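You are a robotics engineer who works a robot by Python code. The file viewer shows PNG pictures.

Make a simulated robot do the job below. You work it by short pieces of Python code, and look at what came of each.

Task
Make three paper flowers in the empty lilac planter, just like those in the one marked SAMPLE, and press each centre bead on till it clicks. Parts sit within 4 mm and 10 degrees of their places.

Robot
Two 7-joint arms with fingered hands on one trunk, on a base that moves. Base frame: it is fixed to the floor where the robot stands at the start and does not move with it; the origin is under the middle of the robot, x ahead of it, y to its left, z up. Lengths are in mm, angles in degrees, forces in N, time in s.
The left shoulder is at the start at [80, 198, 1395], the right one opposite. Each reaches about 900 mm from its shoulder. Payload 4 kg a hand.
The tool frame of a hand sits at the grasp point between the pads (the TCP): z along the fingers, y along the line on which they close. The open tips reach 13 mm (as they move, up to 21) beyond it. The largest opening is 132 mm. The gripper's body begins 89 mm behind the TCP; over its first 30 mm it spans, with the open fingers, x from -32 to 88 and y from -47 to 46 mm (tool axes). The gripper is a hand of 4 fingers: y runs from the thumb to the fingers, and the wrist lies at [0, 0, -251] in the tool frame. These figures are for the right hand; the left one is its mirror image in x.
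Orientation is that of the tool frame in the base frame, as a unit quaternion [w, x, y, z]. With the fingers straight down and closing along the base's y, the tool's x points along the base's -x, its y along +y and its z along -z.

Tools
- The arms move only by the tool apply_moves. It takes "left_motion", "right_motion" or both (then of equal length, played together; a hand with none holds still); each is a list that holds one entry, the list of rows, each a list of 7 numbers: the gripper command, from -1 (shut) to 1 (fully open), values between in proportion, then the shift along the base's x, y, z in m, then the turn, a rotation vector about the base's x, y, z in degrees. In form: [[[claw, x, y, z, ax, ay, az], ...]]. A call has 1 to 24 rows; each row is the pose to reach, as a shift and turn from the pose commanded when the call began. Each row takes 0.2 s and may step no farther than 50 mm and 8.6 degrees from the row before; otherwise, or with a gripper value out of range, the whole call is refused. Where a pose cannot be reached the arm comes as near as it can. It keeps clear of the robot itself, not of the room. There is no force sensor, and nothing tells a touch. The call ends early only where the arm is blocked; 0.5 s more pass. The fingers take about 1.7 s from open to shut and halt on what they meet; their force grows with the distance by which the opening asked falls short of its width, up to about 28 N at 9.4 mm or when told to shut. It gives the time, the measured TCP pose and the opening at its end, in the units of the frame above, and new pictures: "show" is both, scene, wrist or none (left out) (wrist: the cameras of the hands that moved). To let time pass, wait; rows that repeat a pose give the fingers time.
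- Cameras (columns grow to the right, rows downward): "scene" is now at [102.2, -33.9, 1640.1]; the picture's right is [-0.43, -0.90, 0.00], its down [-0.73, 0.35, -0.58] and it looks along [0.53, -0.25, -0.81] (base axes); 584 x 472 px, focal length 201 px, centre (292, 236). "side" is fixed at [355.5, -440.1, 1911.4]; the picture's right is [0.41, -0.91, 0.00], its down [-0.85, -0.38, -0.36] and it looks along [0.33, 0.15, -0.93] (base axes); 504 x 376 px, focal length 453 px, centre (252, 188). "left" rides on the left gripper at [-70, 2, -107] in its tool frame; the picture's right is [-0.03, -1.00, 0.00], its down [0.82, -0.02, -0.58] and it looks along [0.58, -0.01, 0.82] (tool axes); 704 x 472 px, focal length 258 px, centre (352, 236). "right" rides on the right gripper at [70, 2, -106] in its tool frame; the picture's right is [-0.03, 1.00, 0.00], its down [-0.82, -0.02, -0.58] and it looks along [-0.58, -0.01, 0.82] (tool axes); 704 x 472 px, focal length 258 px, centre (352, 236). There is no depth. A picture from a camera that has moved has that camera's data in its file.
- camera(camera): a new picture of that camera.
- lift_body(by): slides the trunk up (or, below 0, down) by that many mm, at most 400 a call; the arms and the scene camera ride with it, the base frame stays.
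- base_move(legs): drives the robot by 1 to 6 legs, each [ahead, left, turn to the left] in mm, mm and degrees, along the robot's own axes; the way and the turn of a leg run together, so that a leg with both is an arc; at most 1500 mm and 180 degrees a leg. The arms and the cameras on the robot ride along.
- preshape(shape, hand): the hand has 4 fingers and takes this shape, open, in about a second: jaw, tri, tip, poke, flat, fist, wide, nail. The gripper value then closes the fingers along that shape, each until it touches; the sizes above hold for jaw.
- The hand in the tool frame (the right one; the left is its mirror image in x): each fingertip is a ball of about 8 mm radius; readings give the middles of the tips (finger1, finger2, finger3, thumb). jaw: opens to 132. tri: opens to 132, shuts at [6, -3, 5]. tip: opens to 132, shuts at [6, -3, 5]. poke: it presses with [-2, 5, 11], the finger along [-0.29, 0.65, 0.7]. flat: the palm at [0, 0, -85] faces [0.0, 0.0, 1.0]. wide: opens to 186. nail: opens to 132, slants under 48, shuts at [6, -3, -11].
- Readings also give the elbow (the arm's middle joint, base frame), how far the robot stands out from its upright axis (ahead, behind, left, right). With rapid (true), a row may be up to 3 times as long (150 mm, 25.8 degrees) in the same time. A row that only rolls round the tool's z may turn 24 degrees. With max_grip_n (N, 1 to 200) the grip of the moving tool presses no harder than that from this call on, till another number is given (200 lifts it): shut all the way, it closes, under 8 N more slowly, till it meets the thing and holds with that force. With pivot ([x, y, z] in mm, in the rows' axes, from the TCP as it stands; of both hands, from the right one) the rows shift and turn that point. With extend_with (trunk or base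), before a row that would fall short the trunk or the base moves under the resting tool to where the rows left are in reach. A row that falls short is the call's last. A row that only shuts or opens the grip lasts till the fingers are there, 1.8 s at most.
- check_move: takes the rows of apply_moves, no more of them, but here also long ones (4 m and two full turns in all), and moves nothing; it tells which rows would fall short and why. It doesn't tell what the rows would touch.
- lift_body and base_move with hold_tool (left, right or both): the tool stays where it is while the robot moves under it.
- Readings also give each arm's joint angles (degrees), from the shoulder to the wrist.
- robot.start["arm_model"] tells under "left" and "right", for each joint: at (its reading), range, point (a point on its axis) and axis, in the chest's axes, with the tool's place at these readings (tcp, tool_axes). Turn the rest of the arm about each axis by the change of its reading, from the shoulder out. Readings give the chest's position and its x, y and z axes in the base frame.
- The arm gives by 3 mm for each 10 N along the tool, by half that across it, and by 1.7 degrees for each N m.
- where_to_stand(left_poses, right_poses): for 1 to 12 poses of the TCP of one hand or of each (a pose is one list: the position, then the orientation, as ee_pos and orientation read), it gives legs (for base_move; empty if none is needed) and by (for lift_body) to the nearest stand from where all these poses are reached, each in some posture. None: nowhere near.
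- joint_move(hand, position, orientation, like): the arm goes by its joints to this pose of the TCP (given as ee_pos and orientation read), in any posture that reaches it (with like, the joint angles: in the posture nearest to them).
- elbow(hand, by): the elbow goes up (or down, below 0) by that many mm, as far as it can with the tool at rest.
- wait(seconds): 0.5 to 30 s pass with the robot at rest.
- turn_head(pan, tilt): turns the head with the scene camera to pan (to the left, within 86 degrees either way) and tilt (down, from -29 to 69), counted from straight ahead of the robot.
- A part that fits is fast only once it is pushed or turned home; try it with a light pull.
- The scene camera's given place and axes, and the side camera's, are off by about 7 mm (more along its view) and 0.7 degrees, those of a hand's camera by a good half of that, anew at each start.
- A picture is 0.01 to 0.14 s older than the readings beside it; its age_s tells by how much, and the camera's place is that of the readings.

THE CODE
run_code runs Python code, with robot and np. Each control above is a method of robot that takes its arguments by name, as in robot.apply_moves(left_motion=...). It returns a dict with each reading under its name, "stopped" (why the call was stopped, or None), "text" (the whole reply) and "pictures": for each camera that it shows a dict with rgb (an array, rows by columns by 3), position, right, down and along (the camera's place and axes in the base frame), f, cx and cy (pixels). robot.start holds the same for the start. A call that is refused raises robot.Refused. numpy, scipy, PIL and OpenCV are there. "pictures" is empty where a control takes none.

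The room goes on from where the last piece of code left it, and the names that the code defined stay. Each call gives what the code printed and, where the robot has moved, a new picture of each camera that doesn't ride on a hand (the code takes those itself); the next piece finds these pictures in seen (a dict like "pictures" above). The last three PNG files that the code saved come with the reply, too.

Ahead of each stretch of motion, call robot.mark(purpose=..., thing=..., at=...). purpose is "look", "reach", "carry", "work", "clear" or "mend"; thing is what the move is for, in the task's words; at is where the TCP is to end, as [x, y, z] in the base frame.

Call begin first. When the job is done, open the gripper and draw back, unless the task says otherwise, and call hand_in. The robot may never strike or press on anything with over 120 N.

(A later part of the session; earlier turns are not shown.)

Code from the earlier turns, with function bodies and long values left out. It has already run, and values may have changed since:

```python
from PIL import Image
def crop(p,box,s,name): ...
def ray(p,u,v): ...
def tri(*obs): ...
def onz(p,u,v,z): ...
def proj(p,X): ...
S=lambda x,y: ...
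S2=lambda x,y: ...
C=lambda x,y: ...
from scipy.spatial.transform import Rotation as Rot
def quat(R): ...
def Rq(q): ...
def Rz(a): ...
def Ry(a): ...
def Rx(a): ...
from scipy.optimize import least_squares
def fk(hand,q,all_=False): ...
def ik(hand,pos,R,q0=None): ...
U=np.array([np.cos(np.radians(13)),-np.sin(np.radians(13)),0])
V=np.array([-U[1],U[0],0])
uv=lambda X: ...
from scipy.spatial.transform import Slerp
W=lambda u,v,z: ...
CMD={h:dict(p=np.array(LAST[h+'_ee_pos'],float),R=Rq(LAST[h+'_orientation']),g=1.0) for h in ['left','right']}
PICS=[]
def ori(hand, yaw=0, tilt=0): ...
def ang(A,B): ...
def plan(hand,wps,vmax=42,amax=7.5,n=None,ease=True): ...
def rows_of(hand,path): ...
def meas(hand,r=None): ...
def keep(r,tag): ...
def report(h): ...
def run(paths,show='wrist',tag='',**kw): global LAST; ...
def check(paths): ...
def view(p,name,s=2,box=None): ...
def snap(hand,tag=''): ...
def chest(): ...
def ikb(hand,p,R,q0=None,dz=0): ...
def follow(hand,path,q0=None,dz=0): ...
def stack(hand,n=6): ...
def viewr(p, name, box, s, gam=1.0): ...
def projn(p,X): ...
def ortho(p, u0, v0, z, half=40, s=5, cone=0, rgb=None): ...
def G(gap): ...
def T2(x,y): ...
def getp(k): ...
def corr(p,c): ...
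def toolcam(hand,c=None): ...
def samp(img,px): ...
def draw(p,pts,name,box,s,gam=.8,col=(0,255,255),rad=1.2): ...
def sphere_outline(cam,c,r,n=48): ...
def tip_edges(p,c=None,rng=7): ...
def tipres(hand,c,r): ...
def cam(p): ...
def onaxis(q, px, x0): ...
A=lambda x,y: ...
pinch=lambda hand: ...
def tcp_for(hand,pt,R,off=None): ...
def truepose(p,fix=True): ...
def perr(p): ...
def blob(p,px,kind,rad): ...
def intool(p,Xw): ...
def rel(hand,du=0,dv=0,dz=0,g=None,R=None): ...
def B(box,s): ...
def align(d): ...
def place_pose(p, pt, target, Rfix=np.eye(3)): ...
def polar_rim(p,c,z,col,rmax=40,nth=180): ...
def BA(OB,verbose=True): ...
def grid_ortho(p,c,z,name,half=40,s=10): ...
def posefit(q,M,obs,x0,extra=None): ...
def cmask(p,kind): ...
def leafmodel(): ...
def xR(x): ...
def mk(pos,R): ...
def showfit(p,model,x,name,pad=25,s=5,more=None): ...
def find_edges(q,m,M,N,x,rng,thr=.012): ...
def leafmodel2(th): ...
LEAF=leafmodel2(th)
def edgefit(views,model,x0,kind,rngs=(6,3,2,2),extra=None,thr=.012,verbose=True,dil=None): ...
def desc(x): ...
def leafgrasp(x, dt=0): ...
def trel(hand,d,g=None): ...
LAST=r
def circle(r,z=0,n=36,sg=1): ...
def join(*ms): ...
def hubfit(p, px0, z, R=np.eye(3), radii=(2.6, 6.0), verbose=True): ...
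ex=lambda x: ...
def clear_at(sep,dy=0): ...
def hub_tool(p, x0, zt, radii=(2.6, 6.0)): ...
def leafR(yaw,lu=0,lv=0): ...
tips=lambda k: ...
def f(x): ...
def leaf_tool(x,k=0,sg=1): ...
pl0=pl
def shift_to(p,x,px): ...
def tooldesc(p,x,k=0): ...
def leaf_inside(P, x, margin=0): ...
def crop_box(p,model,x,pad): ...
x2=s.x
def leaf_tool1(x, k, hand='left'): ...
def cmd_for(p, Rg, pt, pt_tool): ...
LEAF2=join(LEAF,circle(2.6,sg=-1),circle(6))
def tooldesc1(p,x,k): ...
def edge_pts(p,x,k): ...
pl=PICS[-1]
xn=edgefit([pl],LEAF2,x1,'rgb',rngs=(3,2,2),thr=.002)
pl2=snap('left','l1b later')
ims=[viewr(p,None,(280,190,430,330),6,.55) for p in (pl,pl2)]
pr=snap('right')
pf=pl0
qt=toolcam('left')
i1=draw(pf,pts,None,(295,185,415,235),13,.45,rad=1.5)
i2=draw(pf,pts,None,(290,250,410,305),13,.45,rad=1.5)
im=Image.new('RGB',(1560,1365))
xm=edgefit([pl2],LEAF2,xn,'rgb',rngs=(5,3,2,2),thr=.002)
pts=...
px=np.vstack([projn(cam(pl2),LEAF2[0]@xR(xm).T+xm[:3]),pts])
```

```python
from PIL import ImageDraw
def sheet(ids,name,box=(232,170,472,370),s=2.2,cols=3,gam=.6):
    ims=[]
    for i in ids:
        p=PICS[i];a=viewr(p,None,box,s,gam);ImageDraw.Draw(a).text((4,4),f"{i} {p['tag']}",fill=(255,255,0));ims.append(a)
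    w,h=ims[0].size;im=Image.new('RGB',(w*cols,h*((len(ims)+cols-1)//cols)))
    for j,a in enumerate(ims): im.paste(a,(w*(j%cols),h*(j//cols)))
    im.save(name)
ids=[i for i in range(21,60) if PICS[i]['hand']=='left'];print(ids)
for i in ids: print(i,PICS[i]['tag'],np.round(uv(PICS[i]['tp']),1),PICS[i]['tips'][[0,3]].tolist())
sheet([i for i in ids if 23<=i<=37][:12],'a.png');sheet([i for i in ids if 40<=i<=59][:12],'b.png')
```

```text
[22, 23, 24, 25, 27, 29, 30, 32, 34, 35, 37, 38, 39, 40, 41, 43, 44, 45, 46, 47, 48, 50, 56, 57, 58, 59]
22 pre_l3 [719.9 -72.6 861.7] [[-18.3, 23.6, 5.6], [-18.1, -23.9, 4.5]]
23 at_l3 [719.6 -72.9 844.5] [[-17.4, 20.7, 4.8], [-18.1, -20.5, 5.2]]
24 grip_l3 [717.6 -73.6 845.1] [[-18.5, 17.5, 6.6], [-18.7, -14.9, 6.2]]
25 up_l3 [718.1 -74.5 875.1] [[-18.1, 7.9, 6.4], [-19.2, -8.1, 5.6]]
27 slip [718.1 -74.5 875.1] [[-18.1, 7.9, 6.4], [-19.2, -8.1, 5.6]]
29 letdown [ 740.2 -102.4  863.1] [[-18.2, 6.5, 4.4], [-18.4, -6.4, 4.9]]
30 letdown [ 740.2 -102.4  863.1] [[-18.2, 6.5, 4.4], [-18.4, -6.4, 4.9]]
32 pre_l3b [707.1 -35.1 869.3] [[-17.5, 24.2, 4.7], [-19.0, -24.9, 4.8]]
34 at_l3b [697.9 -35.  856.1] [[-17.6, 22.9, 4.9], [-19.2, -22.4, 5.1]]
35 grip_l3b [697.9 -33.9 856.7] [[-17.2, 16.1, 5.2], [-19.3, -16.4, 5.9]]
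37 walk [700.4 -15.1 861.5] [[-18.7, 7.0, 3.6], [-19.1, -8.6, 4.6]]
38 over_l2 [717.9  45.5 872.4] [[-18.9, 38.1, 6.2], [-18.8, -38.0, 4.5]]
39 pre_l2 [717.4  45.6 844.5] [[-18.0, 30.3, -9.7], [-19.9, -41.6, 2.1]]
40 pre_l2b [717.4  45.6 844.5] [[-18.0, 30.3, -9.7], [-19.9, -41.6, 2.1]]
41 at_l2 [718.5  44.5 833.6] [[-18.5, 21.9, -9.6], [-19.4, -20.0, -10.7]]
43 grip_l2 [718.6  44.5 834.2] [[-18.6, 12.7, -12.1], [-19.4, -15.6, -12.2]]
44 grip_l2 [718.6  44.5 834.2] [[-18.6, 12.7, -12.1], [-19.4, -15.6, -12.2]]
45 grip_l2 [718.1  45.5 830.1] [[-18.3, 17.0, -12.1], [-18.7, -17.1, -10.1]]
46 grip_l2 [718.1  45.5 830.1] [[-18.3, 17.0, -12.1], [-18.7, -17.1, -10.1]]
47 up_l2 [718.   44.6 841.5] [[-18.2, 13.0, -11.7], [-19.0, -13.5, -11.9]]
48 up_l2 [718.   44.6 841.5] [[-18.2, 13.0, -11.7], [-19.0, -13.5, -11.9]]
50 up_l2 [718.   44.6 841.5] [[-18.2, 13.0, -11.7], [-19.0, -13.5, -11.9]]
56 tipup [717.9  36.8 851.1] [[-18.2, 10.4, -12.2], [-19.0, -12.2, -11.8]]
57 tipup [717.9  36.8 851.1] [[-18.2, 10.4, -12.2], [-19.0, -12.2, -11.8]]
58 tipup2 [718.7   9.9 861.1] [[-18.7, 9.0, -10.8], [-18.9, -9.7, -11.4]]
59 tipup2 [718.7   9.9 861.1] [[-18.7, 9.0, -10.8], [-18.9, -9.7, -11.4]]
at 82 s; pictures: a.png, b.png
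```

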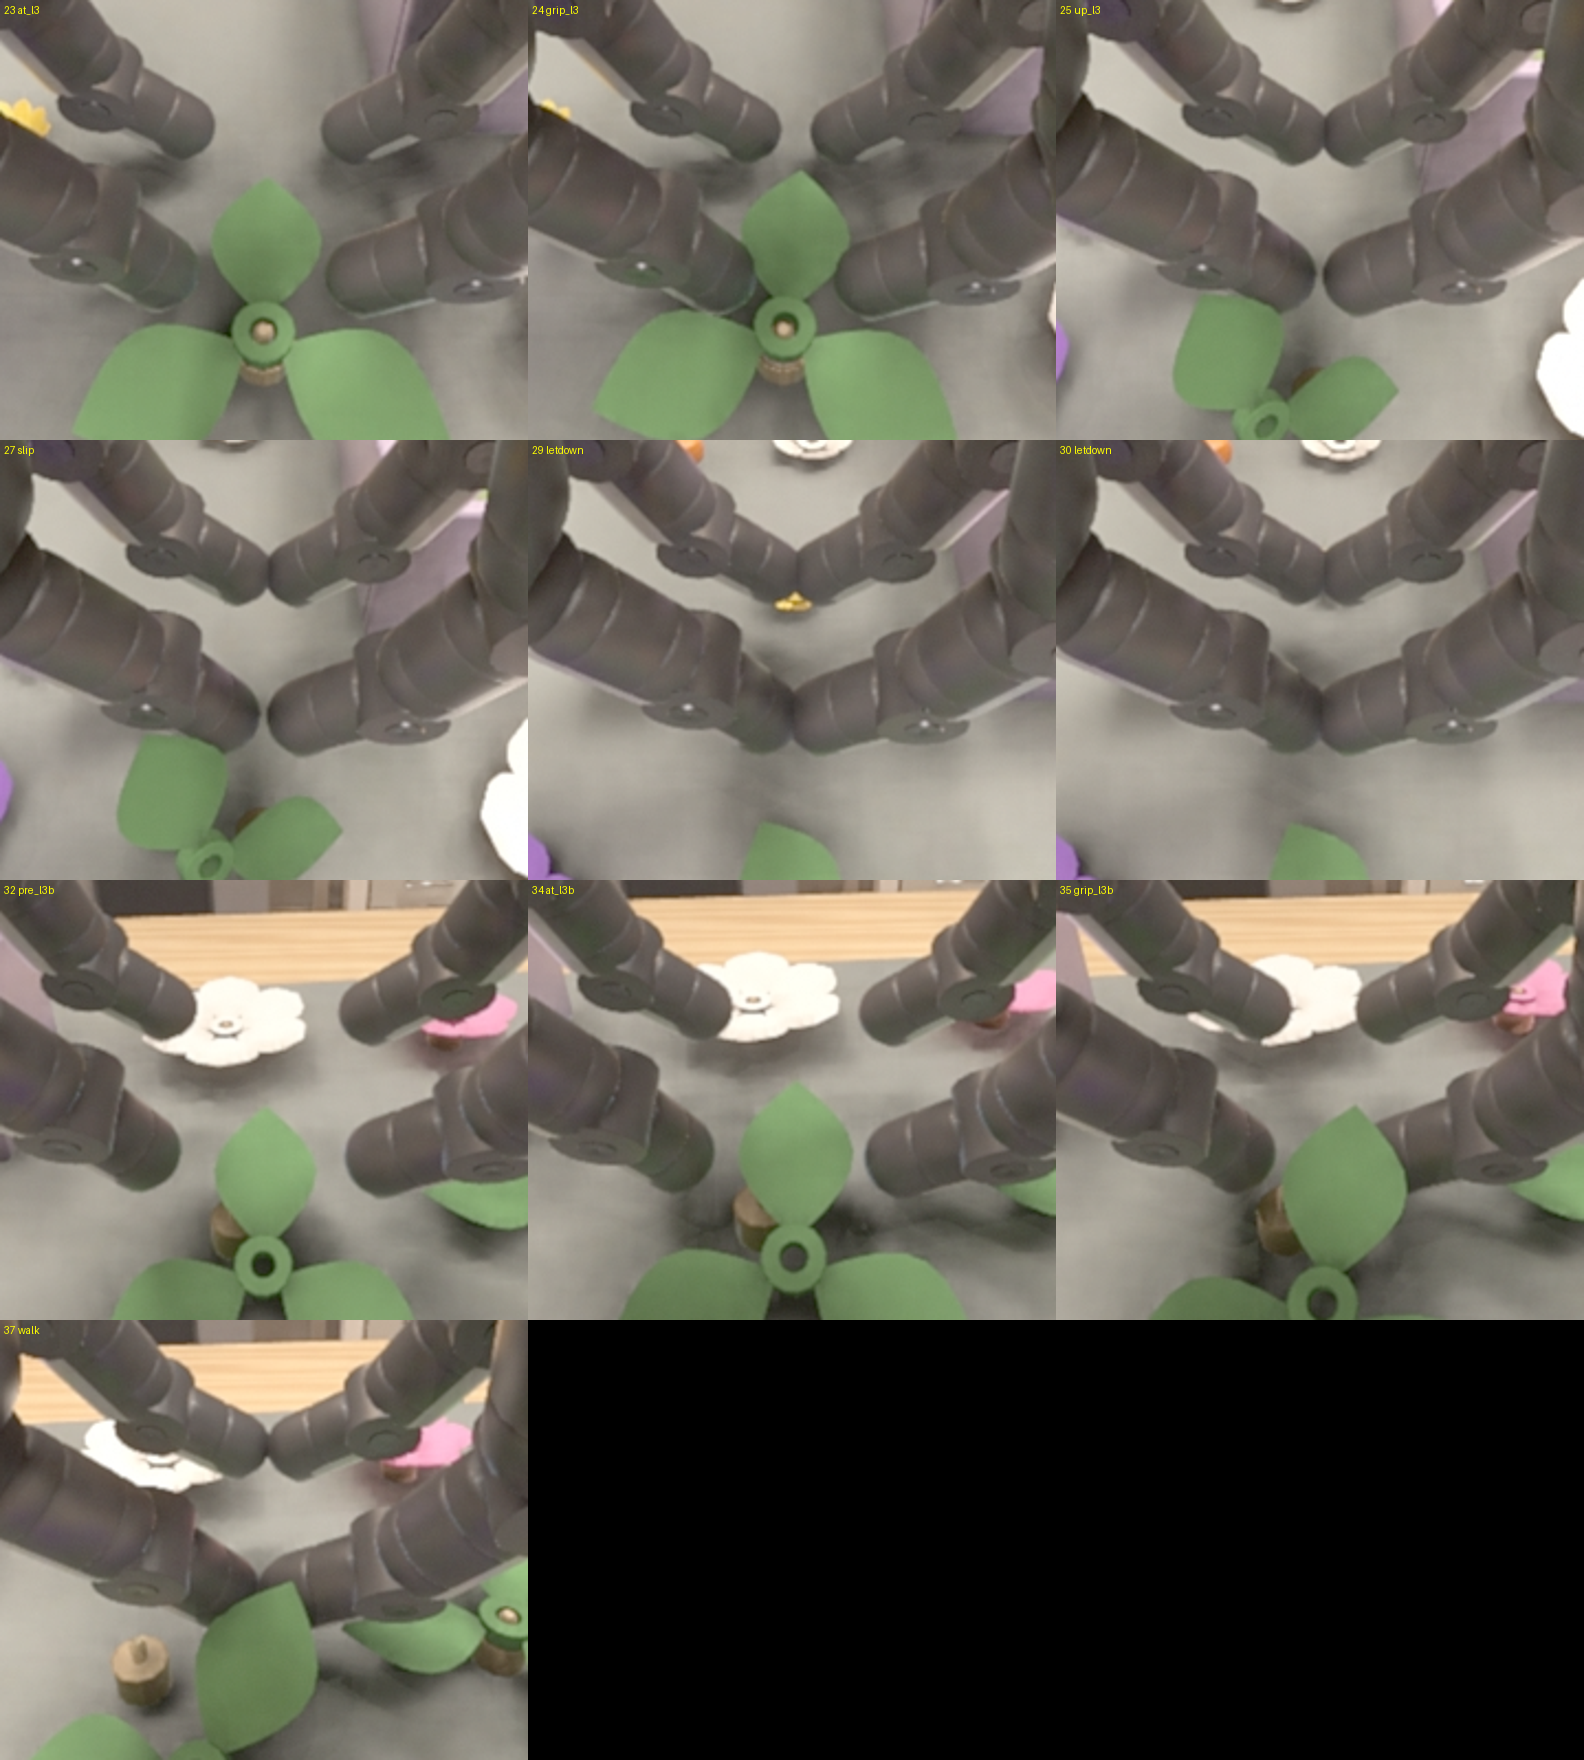

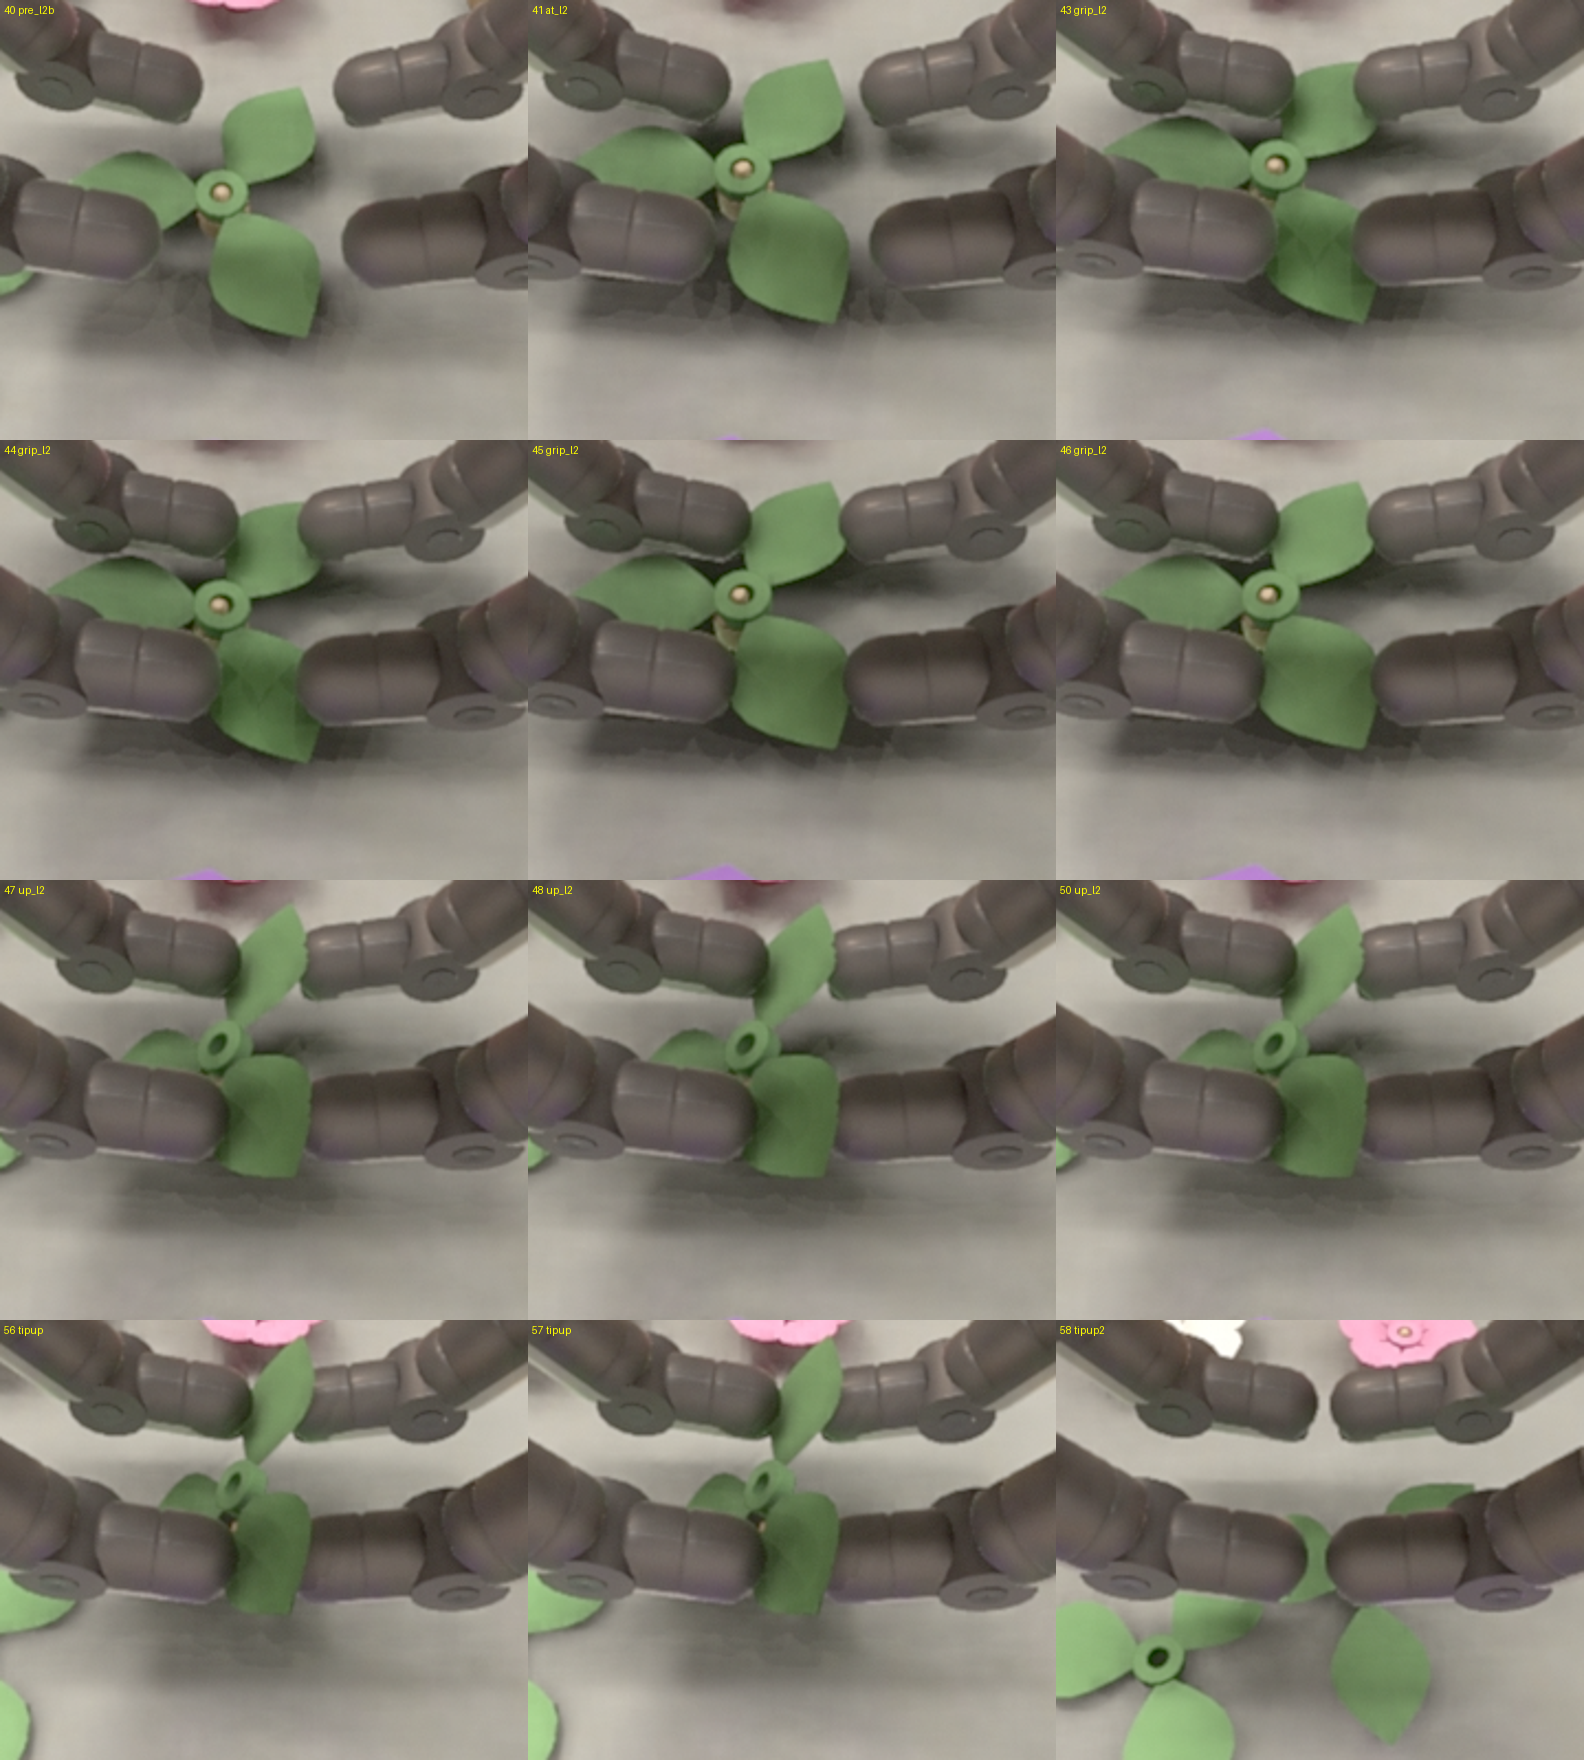

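```python
for i in (41,43,44,45):
    p=PICS[i];x0=mk(W(718.3,34.7,839),leafR(270));x0=shift_to(p,x0,projn(cam(p),x0[:3]))
    h=hubfit(p,projn(cam(p),x0[:3]),839,verbose=False);x0[:3]=h
    x_=edgefit([p],LEAF2,x0,'rgb',rngs=(3,2,2),thr=.002);print(i,tooldesc(p,x_),np.round(uv(p['cp']),1),p['tips'].tolist())
    if i==43: showfit(p,LEAF,x_,'a.png',pad=30,s=8)
viewr(PICS[43],'b.png',(270,185,420,325),9,.5)
```

```text
fit n [198] med 0.35 hub [716.9  34.7 838.7] lean u,v [2.2, -4.3] yaw -89.7
41 (array([ -1.2, -10.7,  -5.8]), array([-4.4,  2. , -0.6])) [718.6  44.4 832.5] [[-18.5, 21.9, -9.6], [16.9, 23.2, -11.1], [18.2, -22.3, -10.6], [-19.4, -20.0, -10.7]]
fit n [192] med 0.48 hub [715.8  35.6 837.3] lean u,v [2.2, 0.5] yaw -91.8
43 (array([ 1.7, -8.8, -4.3]), array([0.3, 2.1, 1.6])) [719.1  44.4 832.5] [[-18.6, 12.7, -12.1], [18.7, 13.8, -12.0], [18.3, -14.1, -12.6], [-19.4, -15.6, -12.2]]
fit n [188] med 0.49 hub [715.9  35.5 837.4] lean u,v [2.1, -0.0] yaw -91.8
44 (array([ 1.5, -8.8, -4.3]), array([-0.2,  2.1,  1.5])) [719.1  44.4 832.5] [[-18.6, 12.7, -12.1], [18.7, 13.8, -12.0], [18.3, -14.1, -12.6], [-19.4, -15.6, -12.2]]
fit n [214] med 0.57 hub [716.8  35.5 840.1] lean u,v [1.6, -2.6] yaw -90.2
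45 (array([  1.5, -10.2,  -9. ]), array([-2.7,  1.5, -0.1])) [719.1  45.2 829.5] [[-18.3, 17.0, -12.1], [17.8, 17.2, -11.6], [16.8, -17.4, -12.5], [-18.7, -17.1, -10.1]]
at 82 s; pictures: a.png, b.png
```

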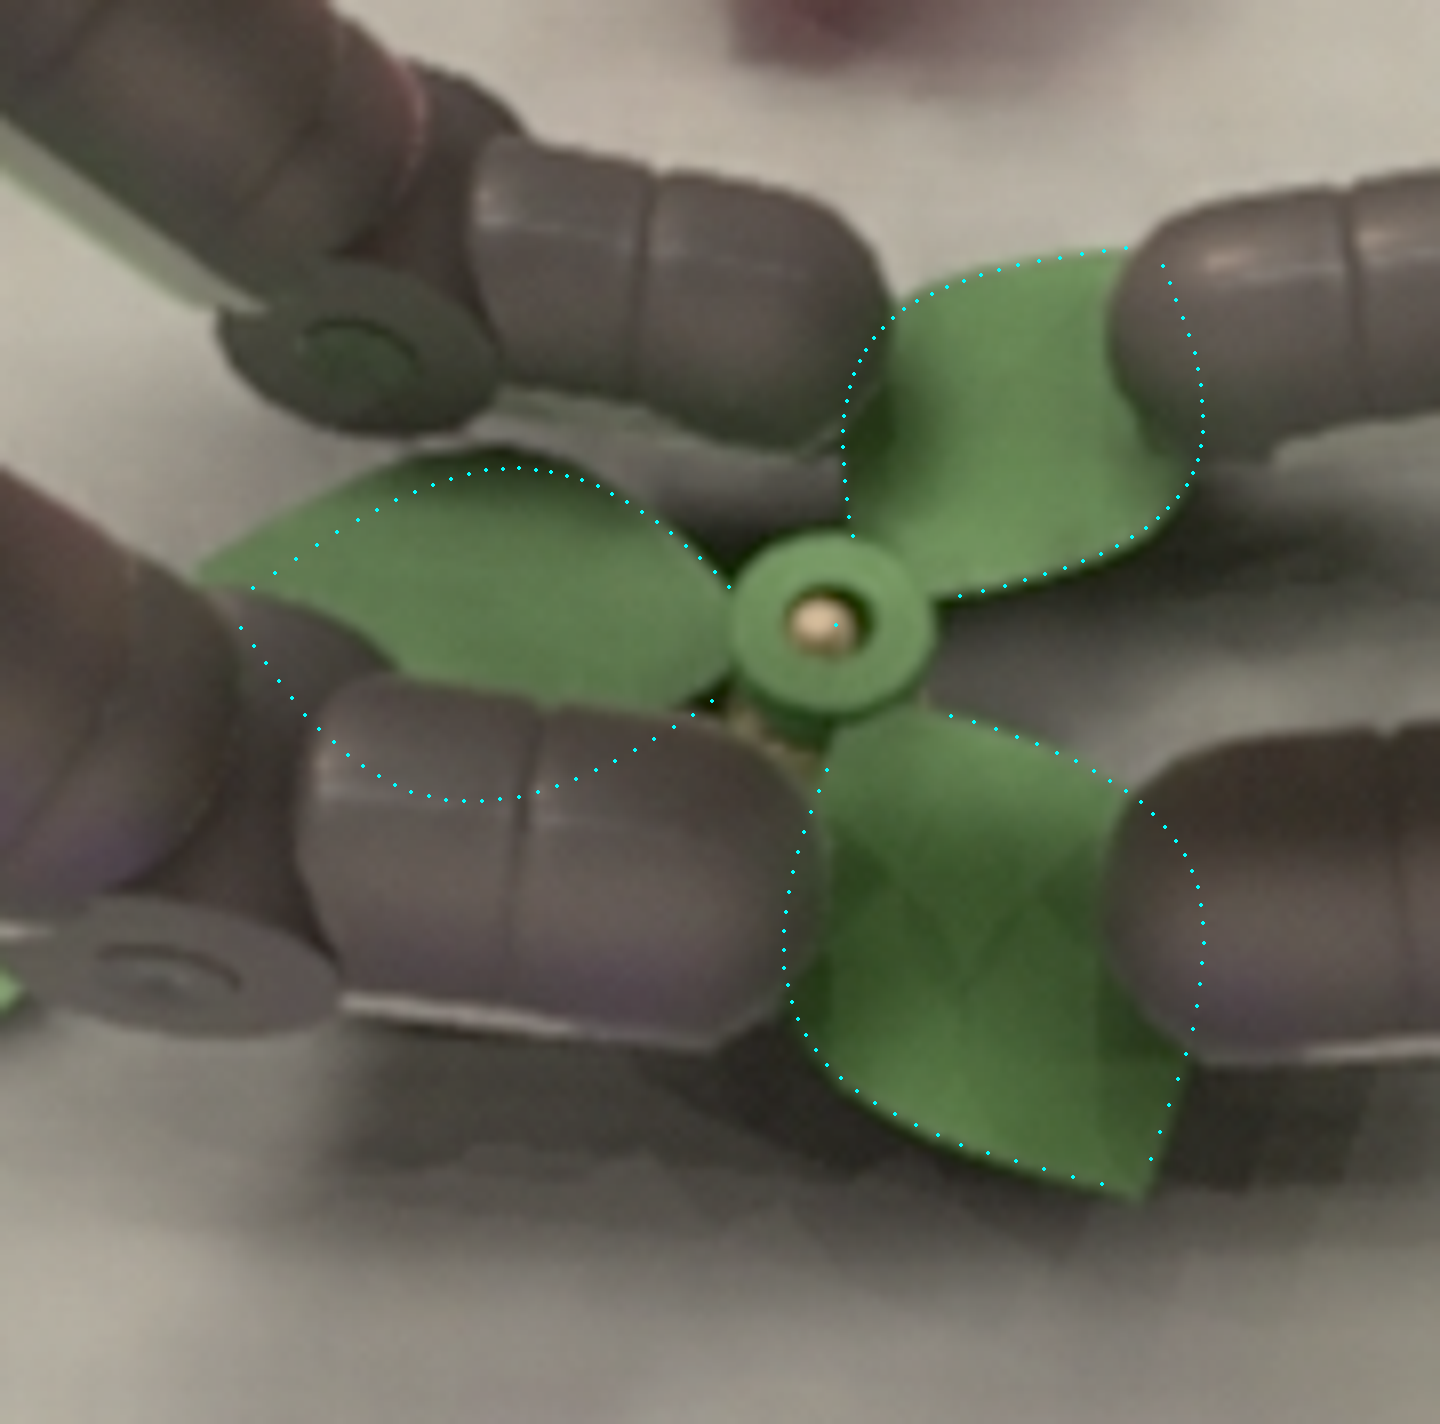

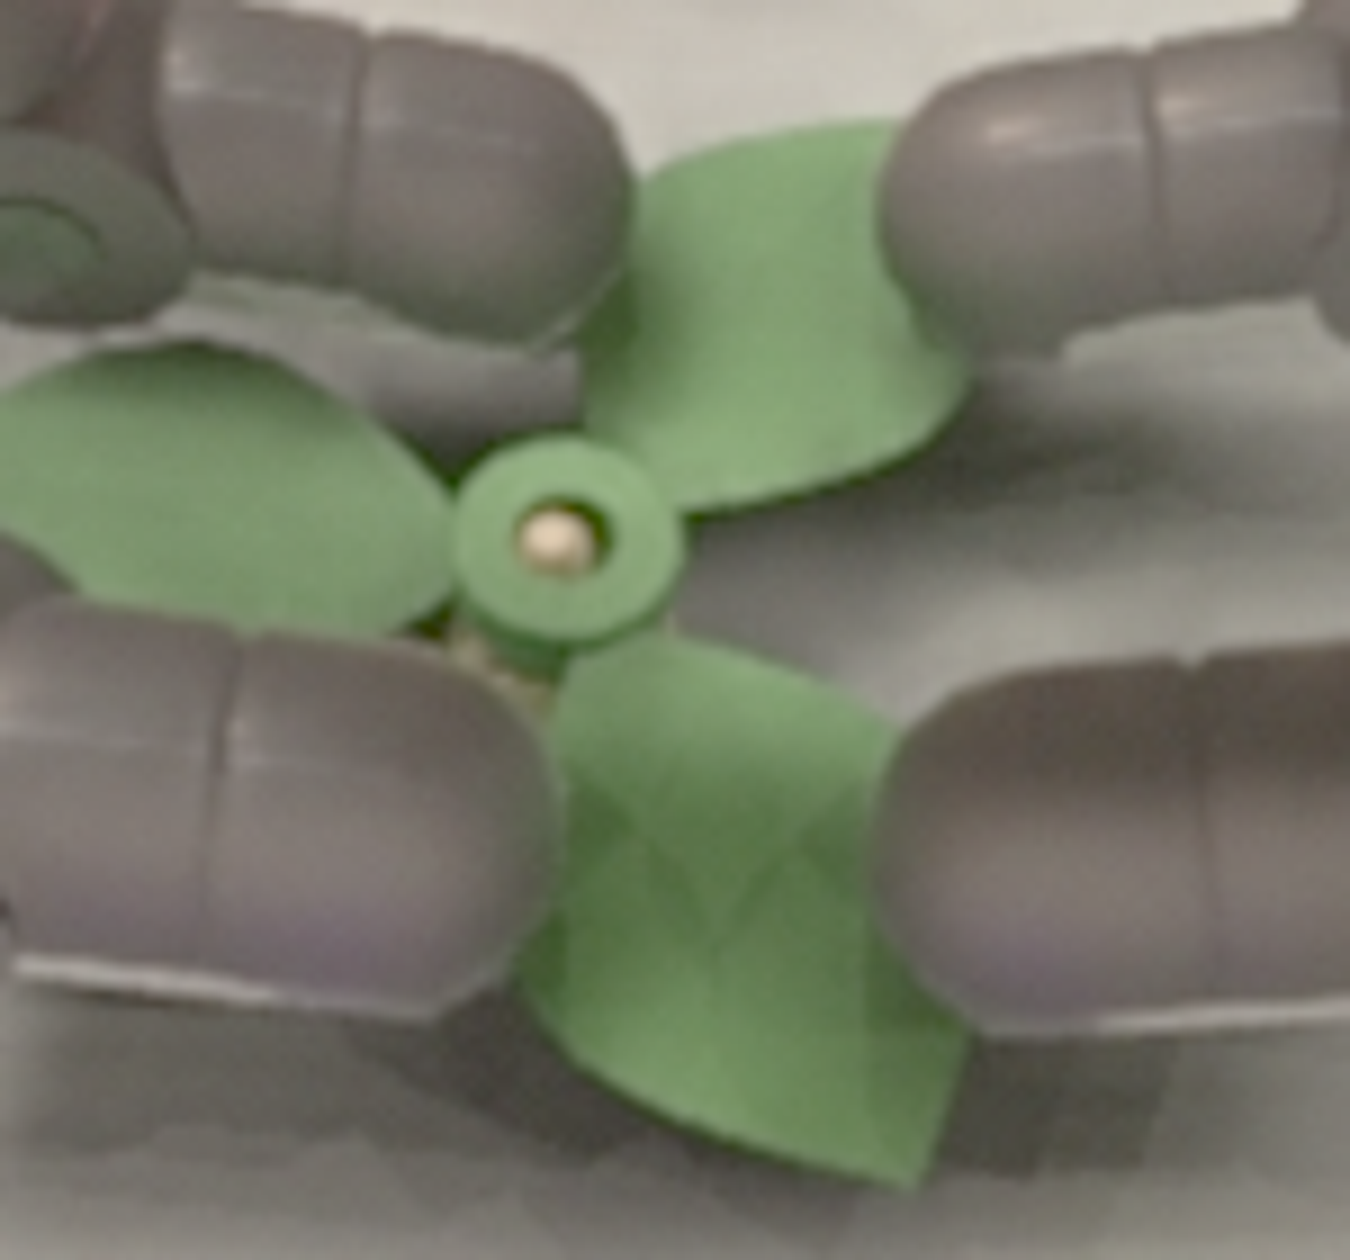

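```python
Rg=leaf_tool1(xn,2)
pg,Rc=cmd_for(pl,Rg,xn[:3],(-39,0,1))
print(uv(pg-CMD['left']['p']))
path=[trel('left',(0,0,-2),G(20))]+plan('left',[(pg,Rc,G(29))],n=2,ease=False)
path=[path[0]]+[(p_,R_,G(29)) for p_,R_,g_ in path[1:]]
print([round(ang(a[1],b_[1]),1) for a,b_ in zip(path[:-1],path[1:])])
robot.mark(purpose='mend',thing='fallen leaves for the first flower',at=pg.tolist())
r=run({'left':path},tag='l1c hover',max_grip_n=200)
pl=PICS[-1]
xb=edgefit([pl],LEAF2,xn,'rgb',rngs=(7,5,3,2,2),thr=.002)
print(tooldesc1(pl,xb,2),np.round(edge_pts(pl,xb,2),1),LAST['left_fingertips']);showfit(pl,LEAF,xb,'a.png',pad=30,s=6)
```

```text
[ 2.1 -4.6  4.8]
[np.float64(7.1), np.float64(7.1)]
left t 82.8 uvz [701.4  35.9 850. ] err [1.4 0.5 0.1] rot [0.21, -0.2, -0.36] gap 27.0 q [-11.8, 8.2, 39.8, 38.0, 128.5, 120.8, -140.3] chest 1402.0
fit n [239] med 0.43 hub [734.1  23.8 837.8] lean u,v [9.5, -11.5] yaw -81.0
(array([-39.4,  -0.6,   2.5]), array([ 0.6, -0.2,  0.2])) [[-18.9  10.8   4.8]
 [-18.8 -12.    4.5]] [[-17.7, 22.1, -9.7], [18.2, 22.3, -10.7], [18.0, -21.4, -10.7], [-19.7, -23.2, -9.9]]
at 83 s; pictures: scene, side, a.png
```

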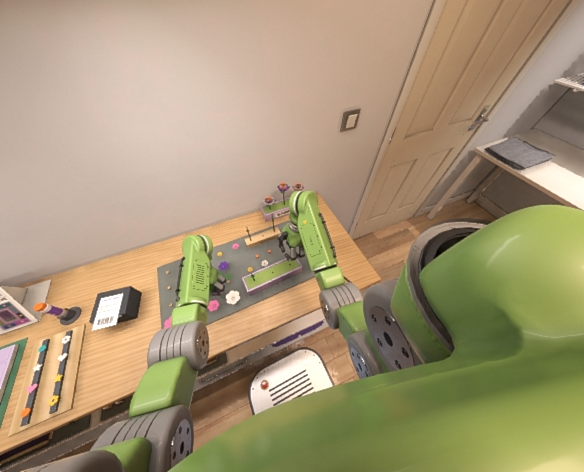

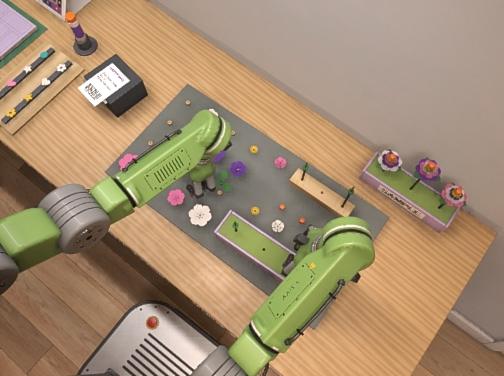

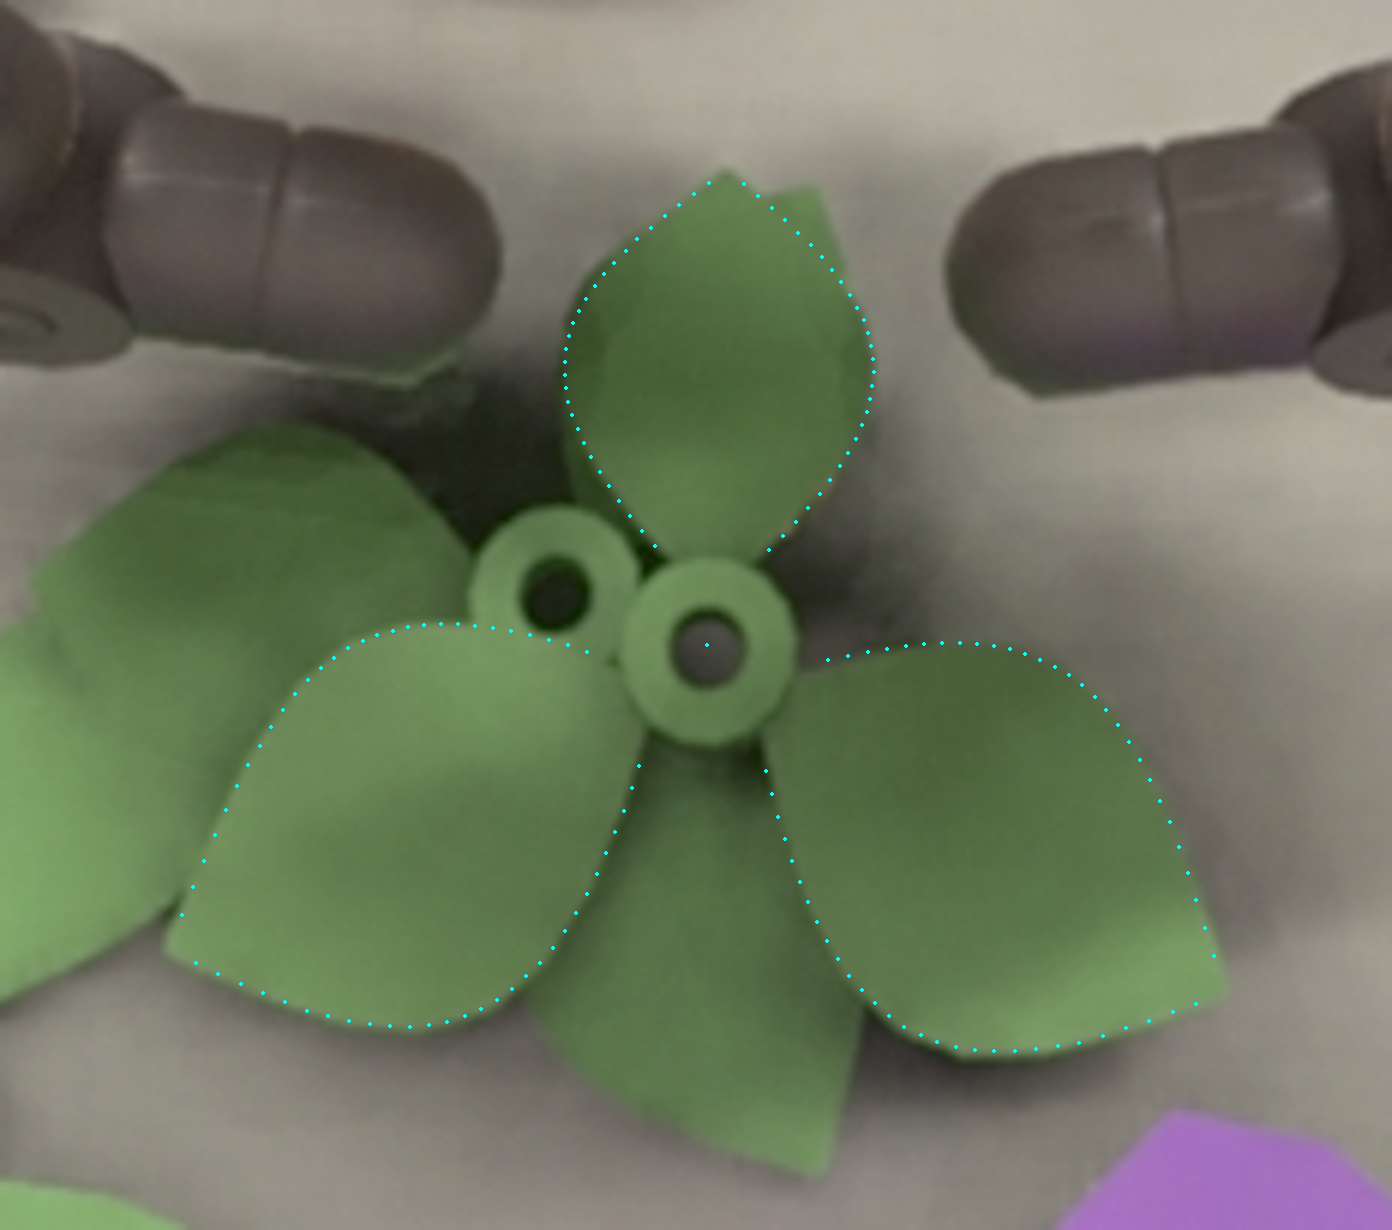

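```python
bb=B(crop_box(pl,LEAF,xb,30),6);q1=cam(pl)
obs=[(q1,np.zeros(3),bb(555,593)),(q1,tips(1),bb(818,188)),(q1,tips(2),bb(28,582)),(q1,tips(0),bb(824,1176))]
s=least_squares(f,x2);print(desc(s.x),np.round(s.fun,1));x2=s.x
print(tooldesc1(pl,x2,1))
Mt2=np.array([intool(pl,P) for P in LEAF[0][58:116]@xR(x2).T+x2[:3]]);Mt1=np.array([intool(pl,P) for P in LEAF[0][116:]@xR(xb).T+xb[:3]])
print(np.round(Mt2[::3],1).tolist());print(np.round(Mt1[::3],1).tolist())
print(np.round(intool(pl,W(718.3,34.7,838.7)),1),np.round(intool(pl,W(718.3,34.7,834.5)),1))
showfit(pl,LEAF,x2,'a.png',pad=20,s=5)
```

```text
hub [726.9  15.6 835.2] lean u,v [13.0, -11.9] yaw 12.1 [ 0. -0. -0. -0.  0.  0. -0.  0.]
(array([-35.9, -11.1,   4.5]), array([ 2.1,  2.8, 29.6]))
[[-27.7, -11.2, 6.8], [-23.8, -12.0, 6.4], [-20.1, -12.5, 6.0], [-16.7, -12.4, 5.7], [-13.7, -11.6, 5.4], [-11.1, -10.1, 5.1], [-9.0, -7.8, 4.9], [-7.4, -4.6, 4.7], [-6.1, -0.8, 4.5], [-5.1, 3.4, 4.4], [-31.2, -3.0, 7.1], [-29.9, 0.7, 6.9], [-28.3, 4.0, 6.8], [-26.4, 6.7, 6.6], [-24.1, 8.6, 6.3], [-21.3, 9.8, 6.1], [-18.0, 10.1, 5.7], [-14.4, 9.7, 5.4], [-10.3, 8.7, 5.0], [-6.1, 7.4, 4.5]]
[[-32.4, -4.6, 5.2], [-29.4, -7.3, 5.1], [-26.4, -9.5, 4.9], [-23.4, -11.1, 4.7], [-20.3, -11.9, 4.6], [-17.3, -11.9, 4.5], [-14.4, -10.8, 4.3], [-11.4, -8.9, 4.2], [-8.4, -6.3, 4.1], [-5.4, -3.0, 3.9], [-31.4, 4.3, 5.3], [-28.4, 6.9, 5.2], [-25.4, 8.9, 5.0], [-22.4, 10.3, 4.9], [-19.4, 10.9, 4.8], [-16.4, 10.5, 4.6], [-13.4, 9.2, 4.5], [-10.4, 7.1, 4.3], [-7.4, 4.2, 4.1], [-4.4, 0.9, 3.9]]
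[-21.2   4.    6.6] [-22.1   3.4  10.6]
at 83 s; pictures: a.png
```

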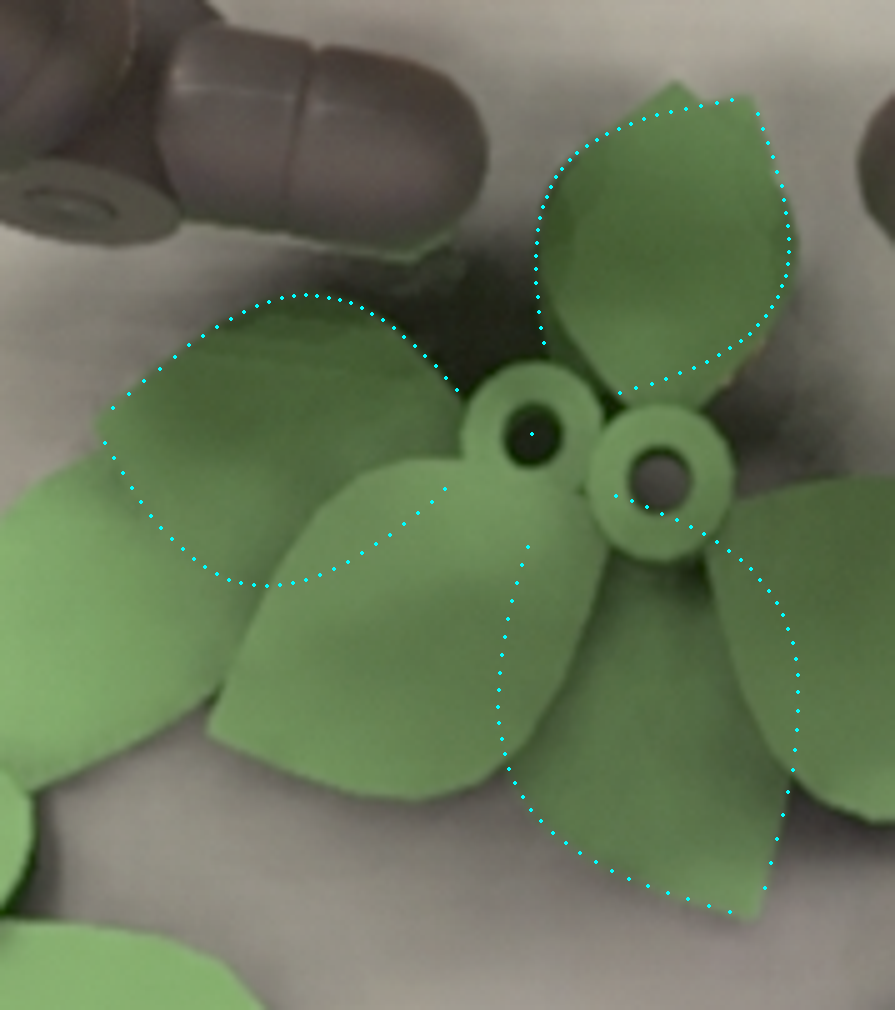

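```python
def hub_R(x,k,hand='left'):
    # camera looks along the notch opposite leaf k
    Rm=xR(x)@Rz(120*k+180);z=-Rm[:,2];xa=Rm[:,0]*(1 if hand=='left' else -1);return np.c_[xa,np.cross(z,xa),z]
def tooldescH(p,x,k):
    tp,Rt=truepose(p);Rg=hub_R(x,k,p['hand'])
    return np.round(Rt.T@(x[:3]-tp),1),np.round(np.degrees(Rot.from_matrix(Rt.T@Rg).as_rotvec()),1)
XL1=xb;XL2=x2
Rg=hub_R(XL1,1);print(np.degrees(np.arctan2(Rg[:,0]@V,Rg[:,0]@U)))
pg,Rc=cmd_for(pl,Rg,XL1[:3],(-18,0,5))
Rm_=Slerp([0,1],Rot.from_matrix([CMD['left']['R'],Rc]))(.4).as_matrix()
pL=plan('left',[(XL1[:3]-Rm_@np.array([-30,0,9.])+(pl['cp']-truepose(pl)[0]),Rm_,G(20)),(pg,Rc,G(14))],vmax=20,amax=8)
print(len(pL));check({'left':pL})
robot.mark(purpose='mend',thing='fallen leaves for the first flower',at=(pg+Rc[:,2]*10).tolist())
r=run({'left':pL},tag='l1d hover')
pl=PICS[-1]
xb=edgefit([pl],LEAF2,XL1,'rgb',rngs=(6,4,3,2,2),thr=.002)
print(tooldescH(pl,xb,1),LAST['left_fingertips']);showfit(pl,LEAF2,xb,'a.png',pad=30,s=6)
```

```text
-140.1024078524307
9
9 rows: every row is in reach
left fingertips at the last pose, as now bent (base frame): [[714.0, -127.0, 859.0], [682.0, -143.0, 860.0], [701.0, -181.0, 848.0], [735.0, -165.0, 847.0]]
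left t 85.0 uvz [722.3   9.5 841.8] err [-0.4 -0.8 -1.5] rot [0.09, 0.17, -0.23] gap 14.2 q [-13.7, 19.4, 24.9, 40.9, 130.4, 119.8, -77.7] chest 1401.9
fit n [223] med 0.49 hub [734.8  23.1 836.9] lean u,v [11.1, -11.5] yaw -81.4
(array([-17.8,  -0.4,   5.5]), array([-1.2,  1. ,  0.5])) [[-17.8, 14.7, -10.7], [18.5, 14.6, -10.5], [18.5, -15.3, -11.4], [-18.6, -16.2, -11.0]]
at 85 s; pictures: scene, side, a.png
```

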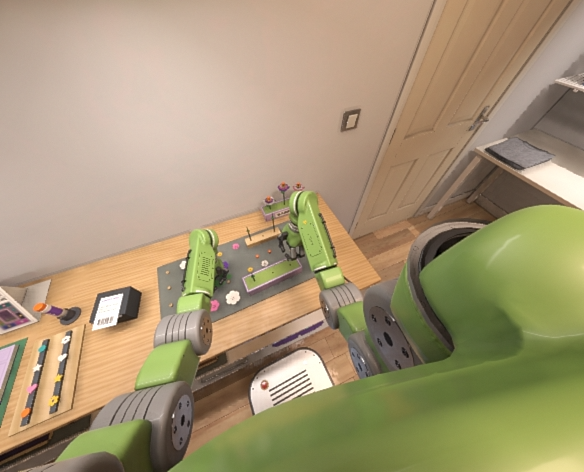

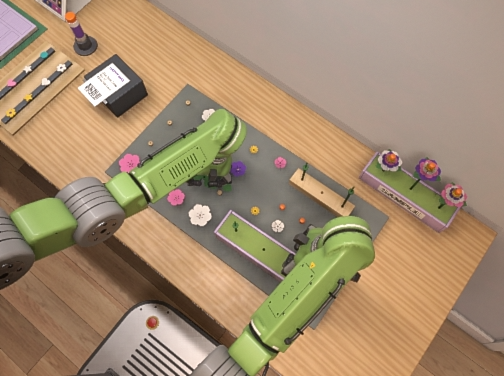

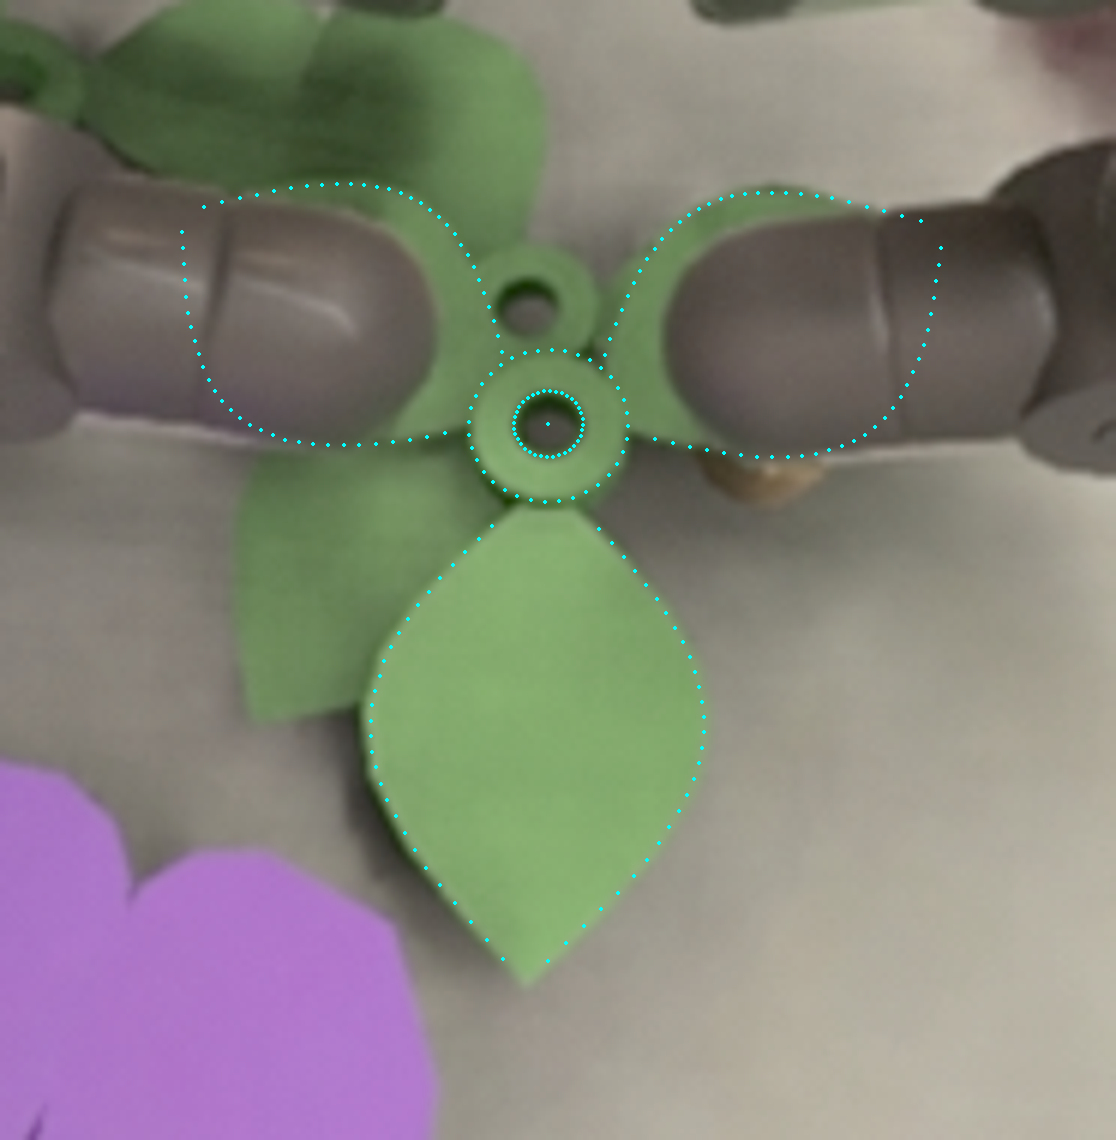

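```python
d=np.array([-17.8,-0.3,5.5])-np.array([-18.3,0,-4.4])
path=[trel('left',d*.6,G(12.5)),trel('left',d*.9,G(11)),trel('left',d,G(11))]
r=run({'left':path},tag='l1d down')
pl=PICS[-1]
xb=edgefit([pl],LEAF2,xb,'rgb',rngs=(6,4,3,2,2),thr=.002)
print(tooldescH(pl,xb,1),LAST['left_fingertips']);showfit(pl,LEAF2,xb,'a.png',pad=20,s=7)
```

```text
left t 86.1 uvz [720.4  12.8 835.1] err [-0.4  1.1  1.5] rot [0.09, 0.19, -0.34] gap 9.7 q [-13.6, 20.0, 23.3, 40.5, 131.5, 117.7, -76.6] chest 1401.9
fit n [193] med 0.44 hub [734.4  25.  836.7] lean u,v [11.5, -9.4] yaw -80.9
(array([-17.4,   0.2,  -3.4]), array([0.1, 2.8, 0.1])) [[-18.1, 11.8, -12.0], [18.1, 12.4, -11.1], [18.1, -12.0, -11.8], [-19.2, -12.4, -10.8]]
at 86 s; pictures: scene, side, a.png
```

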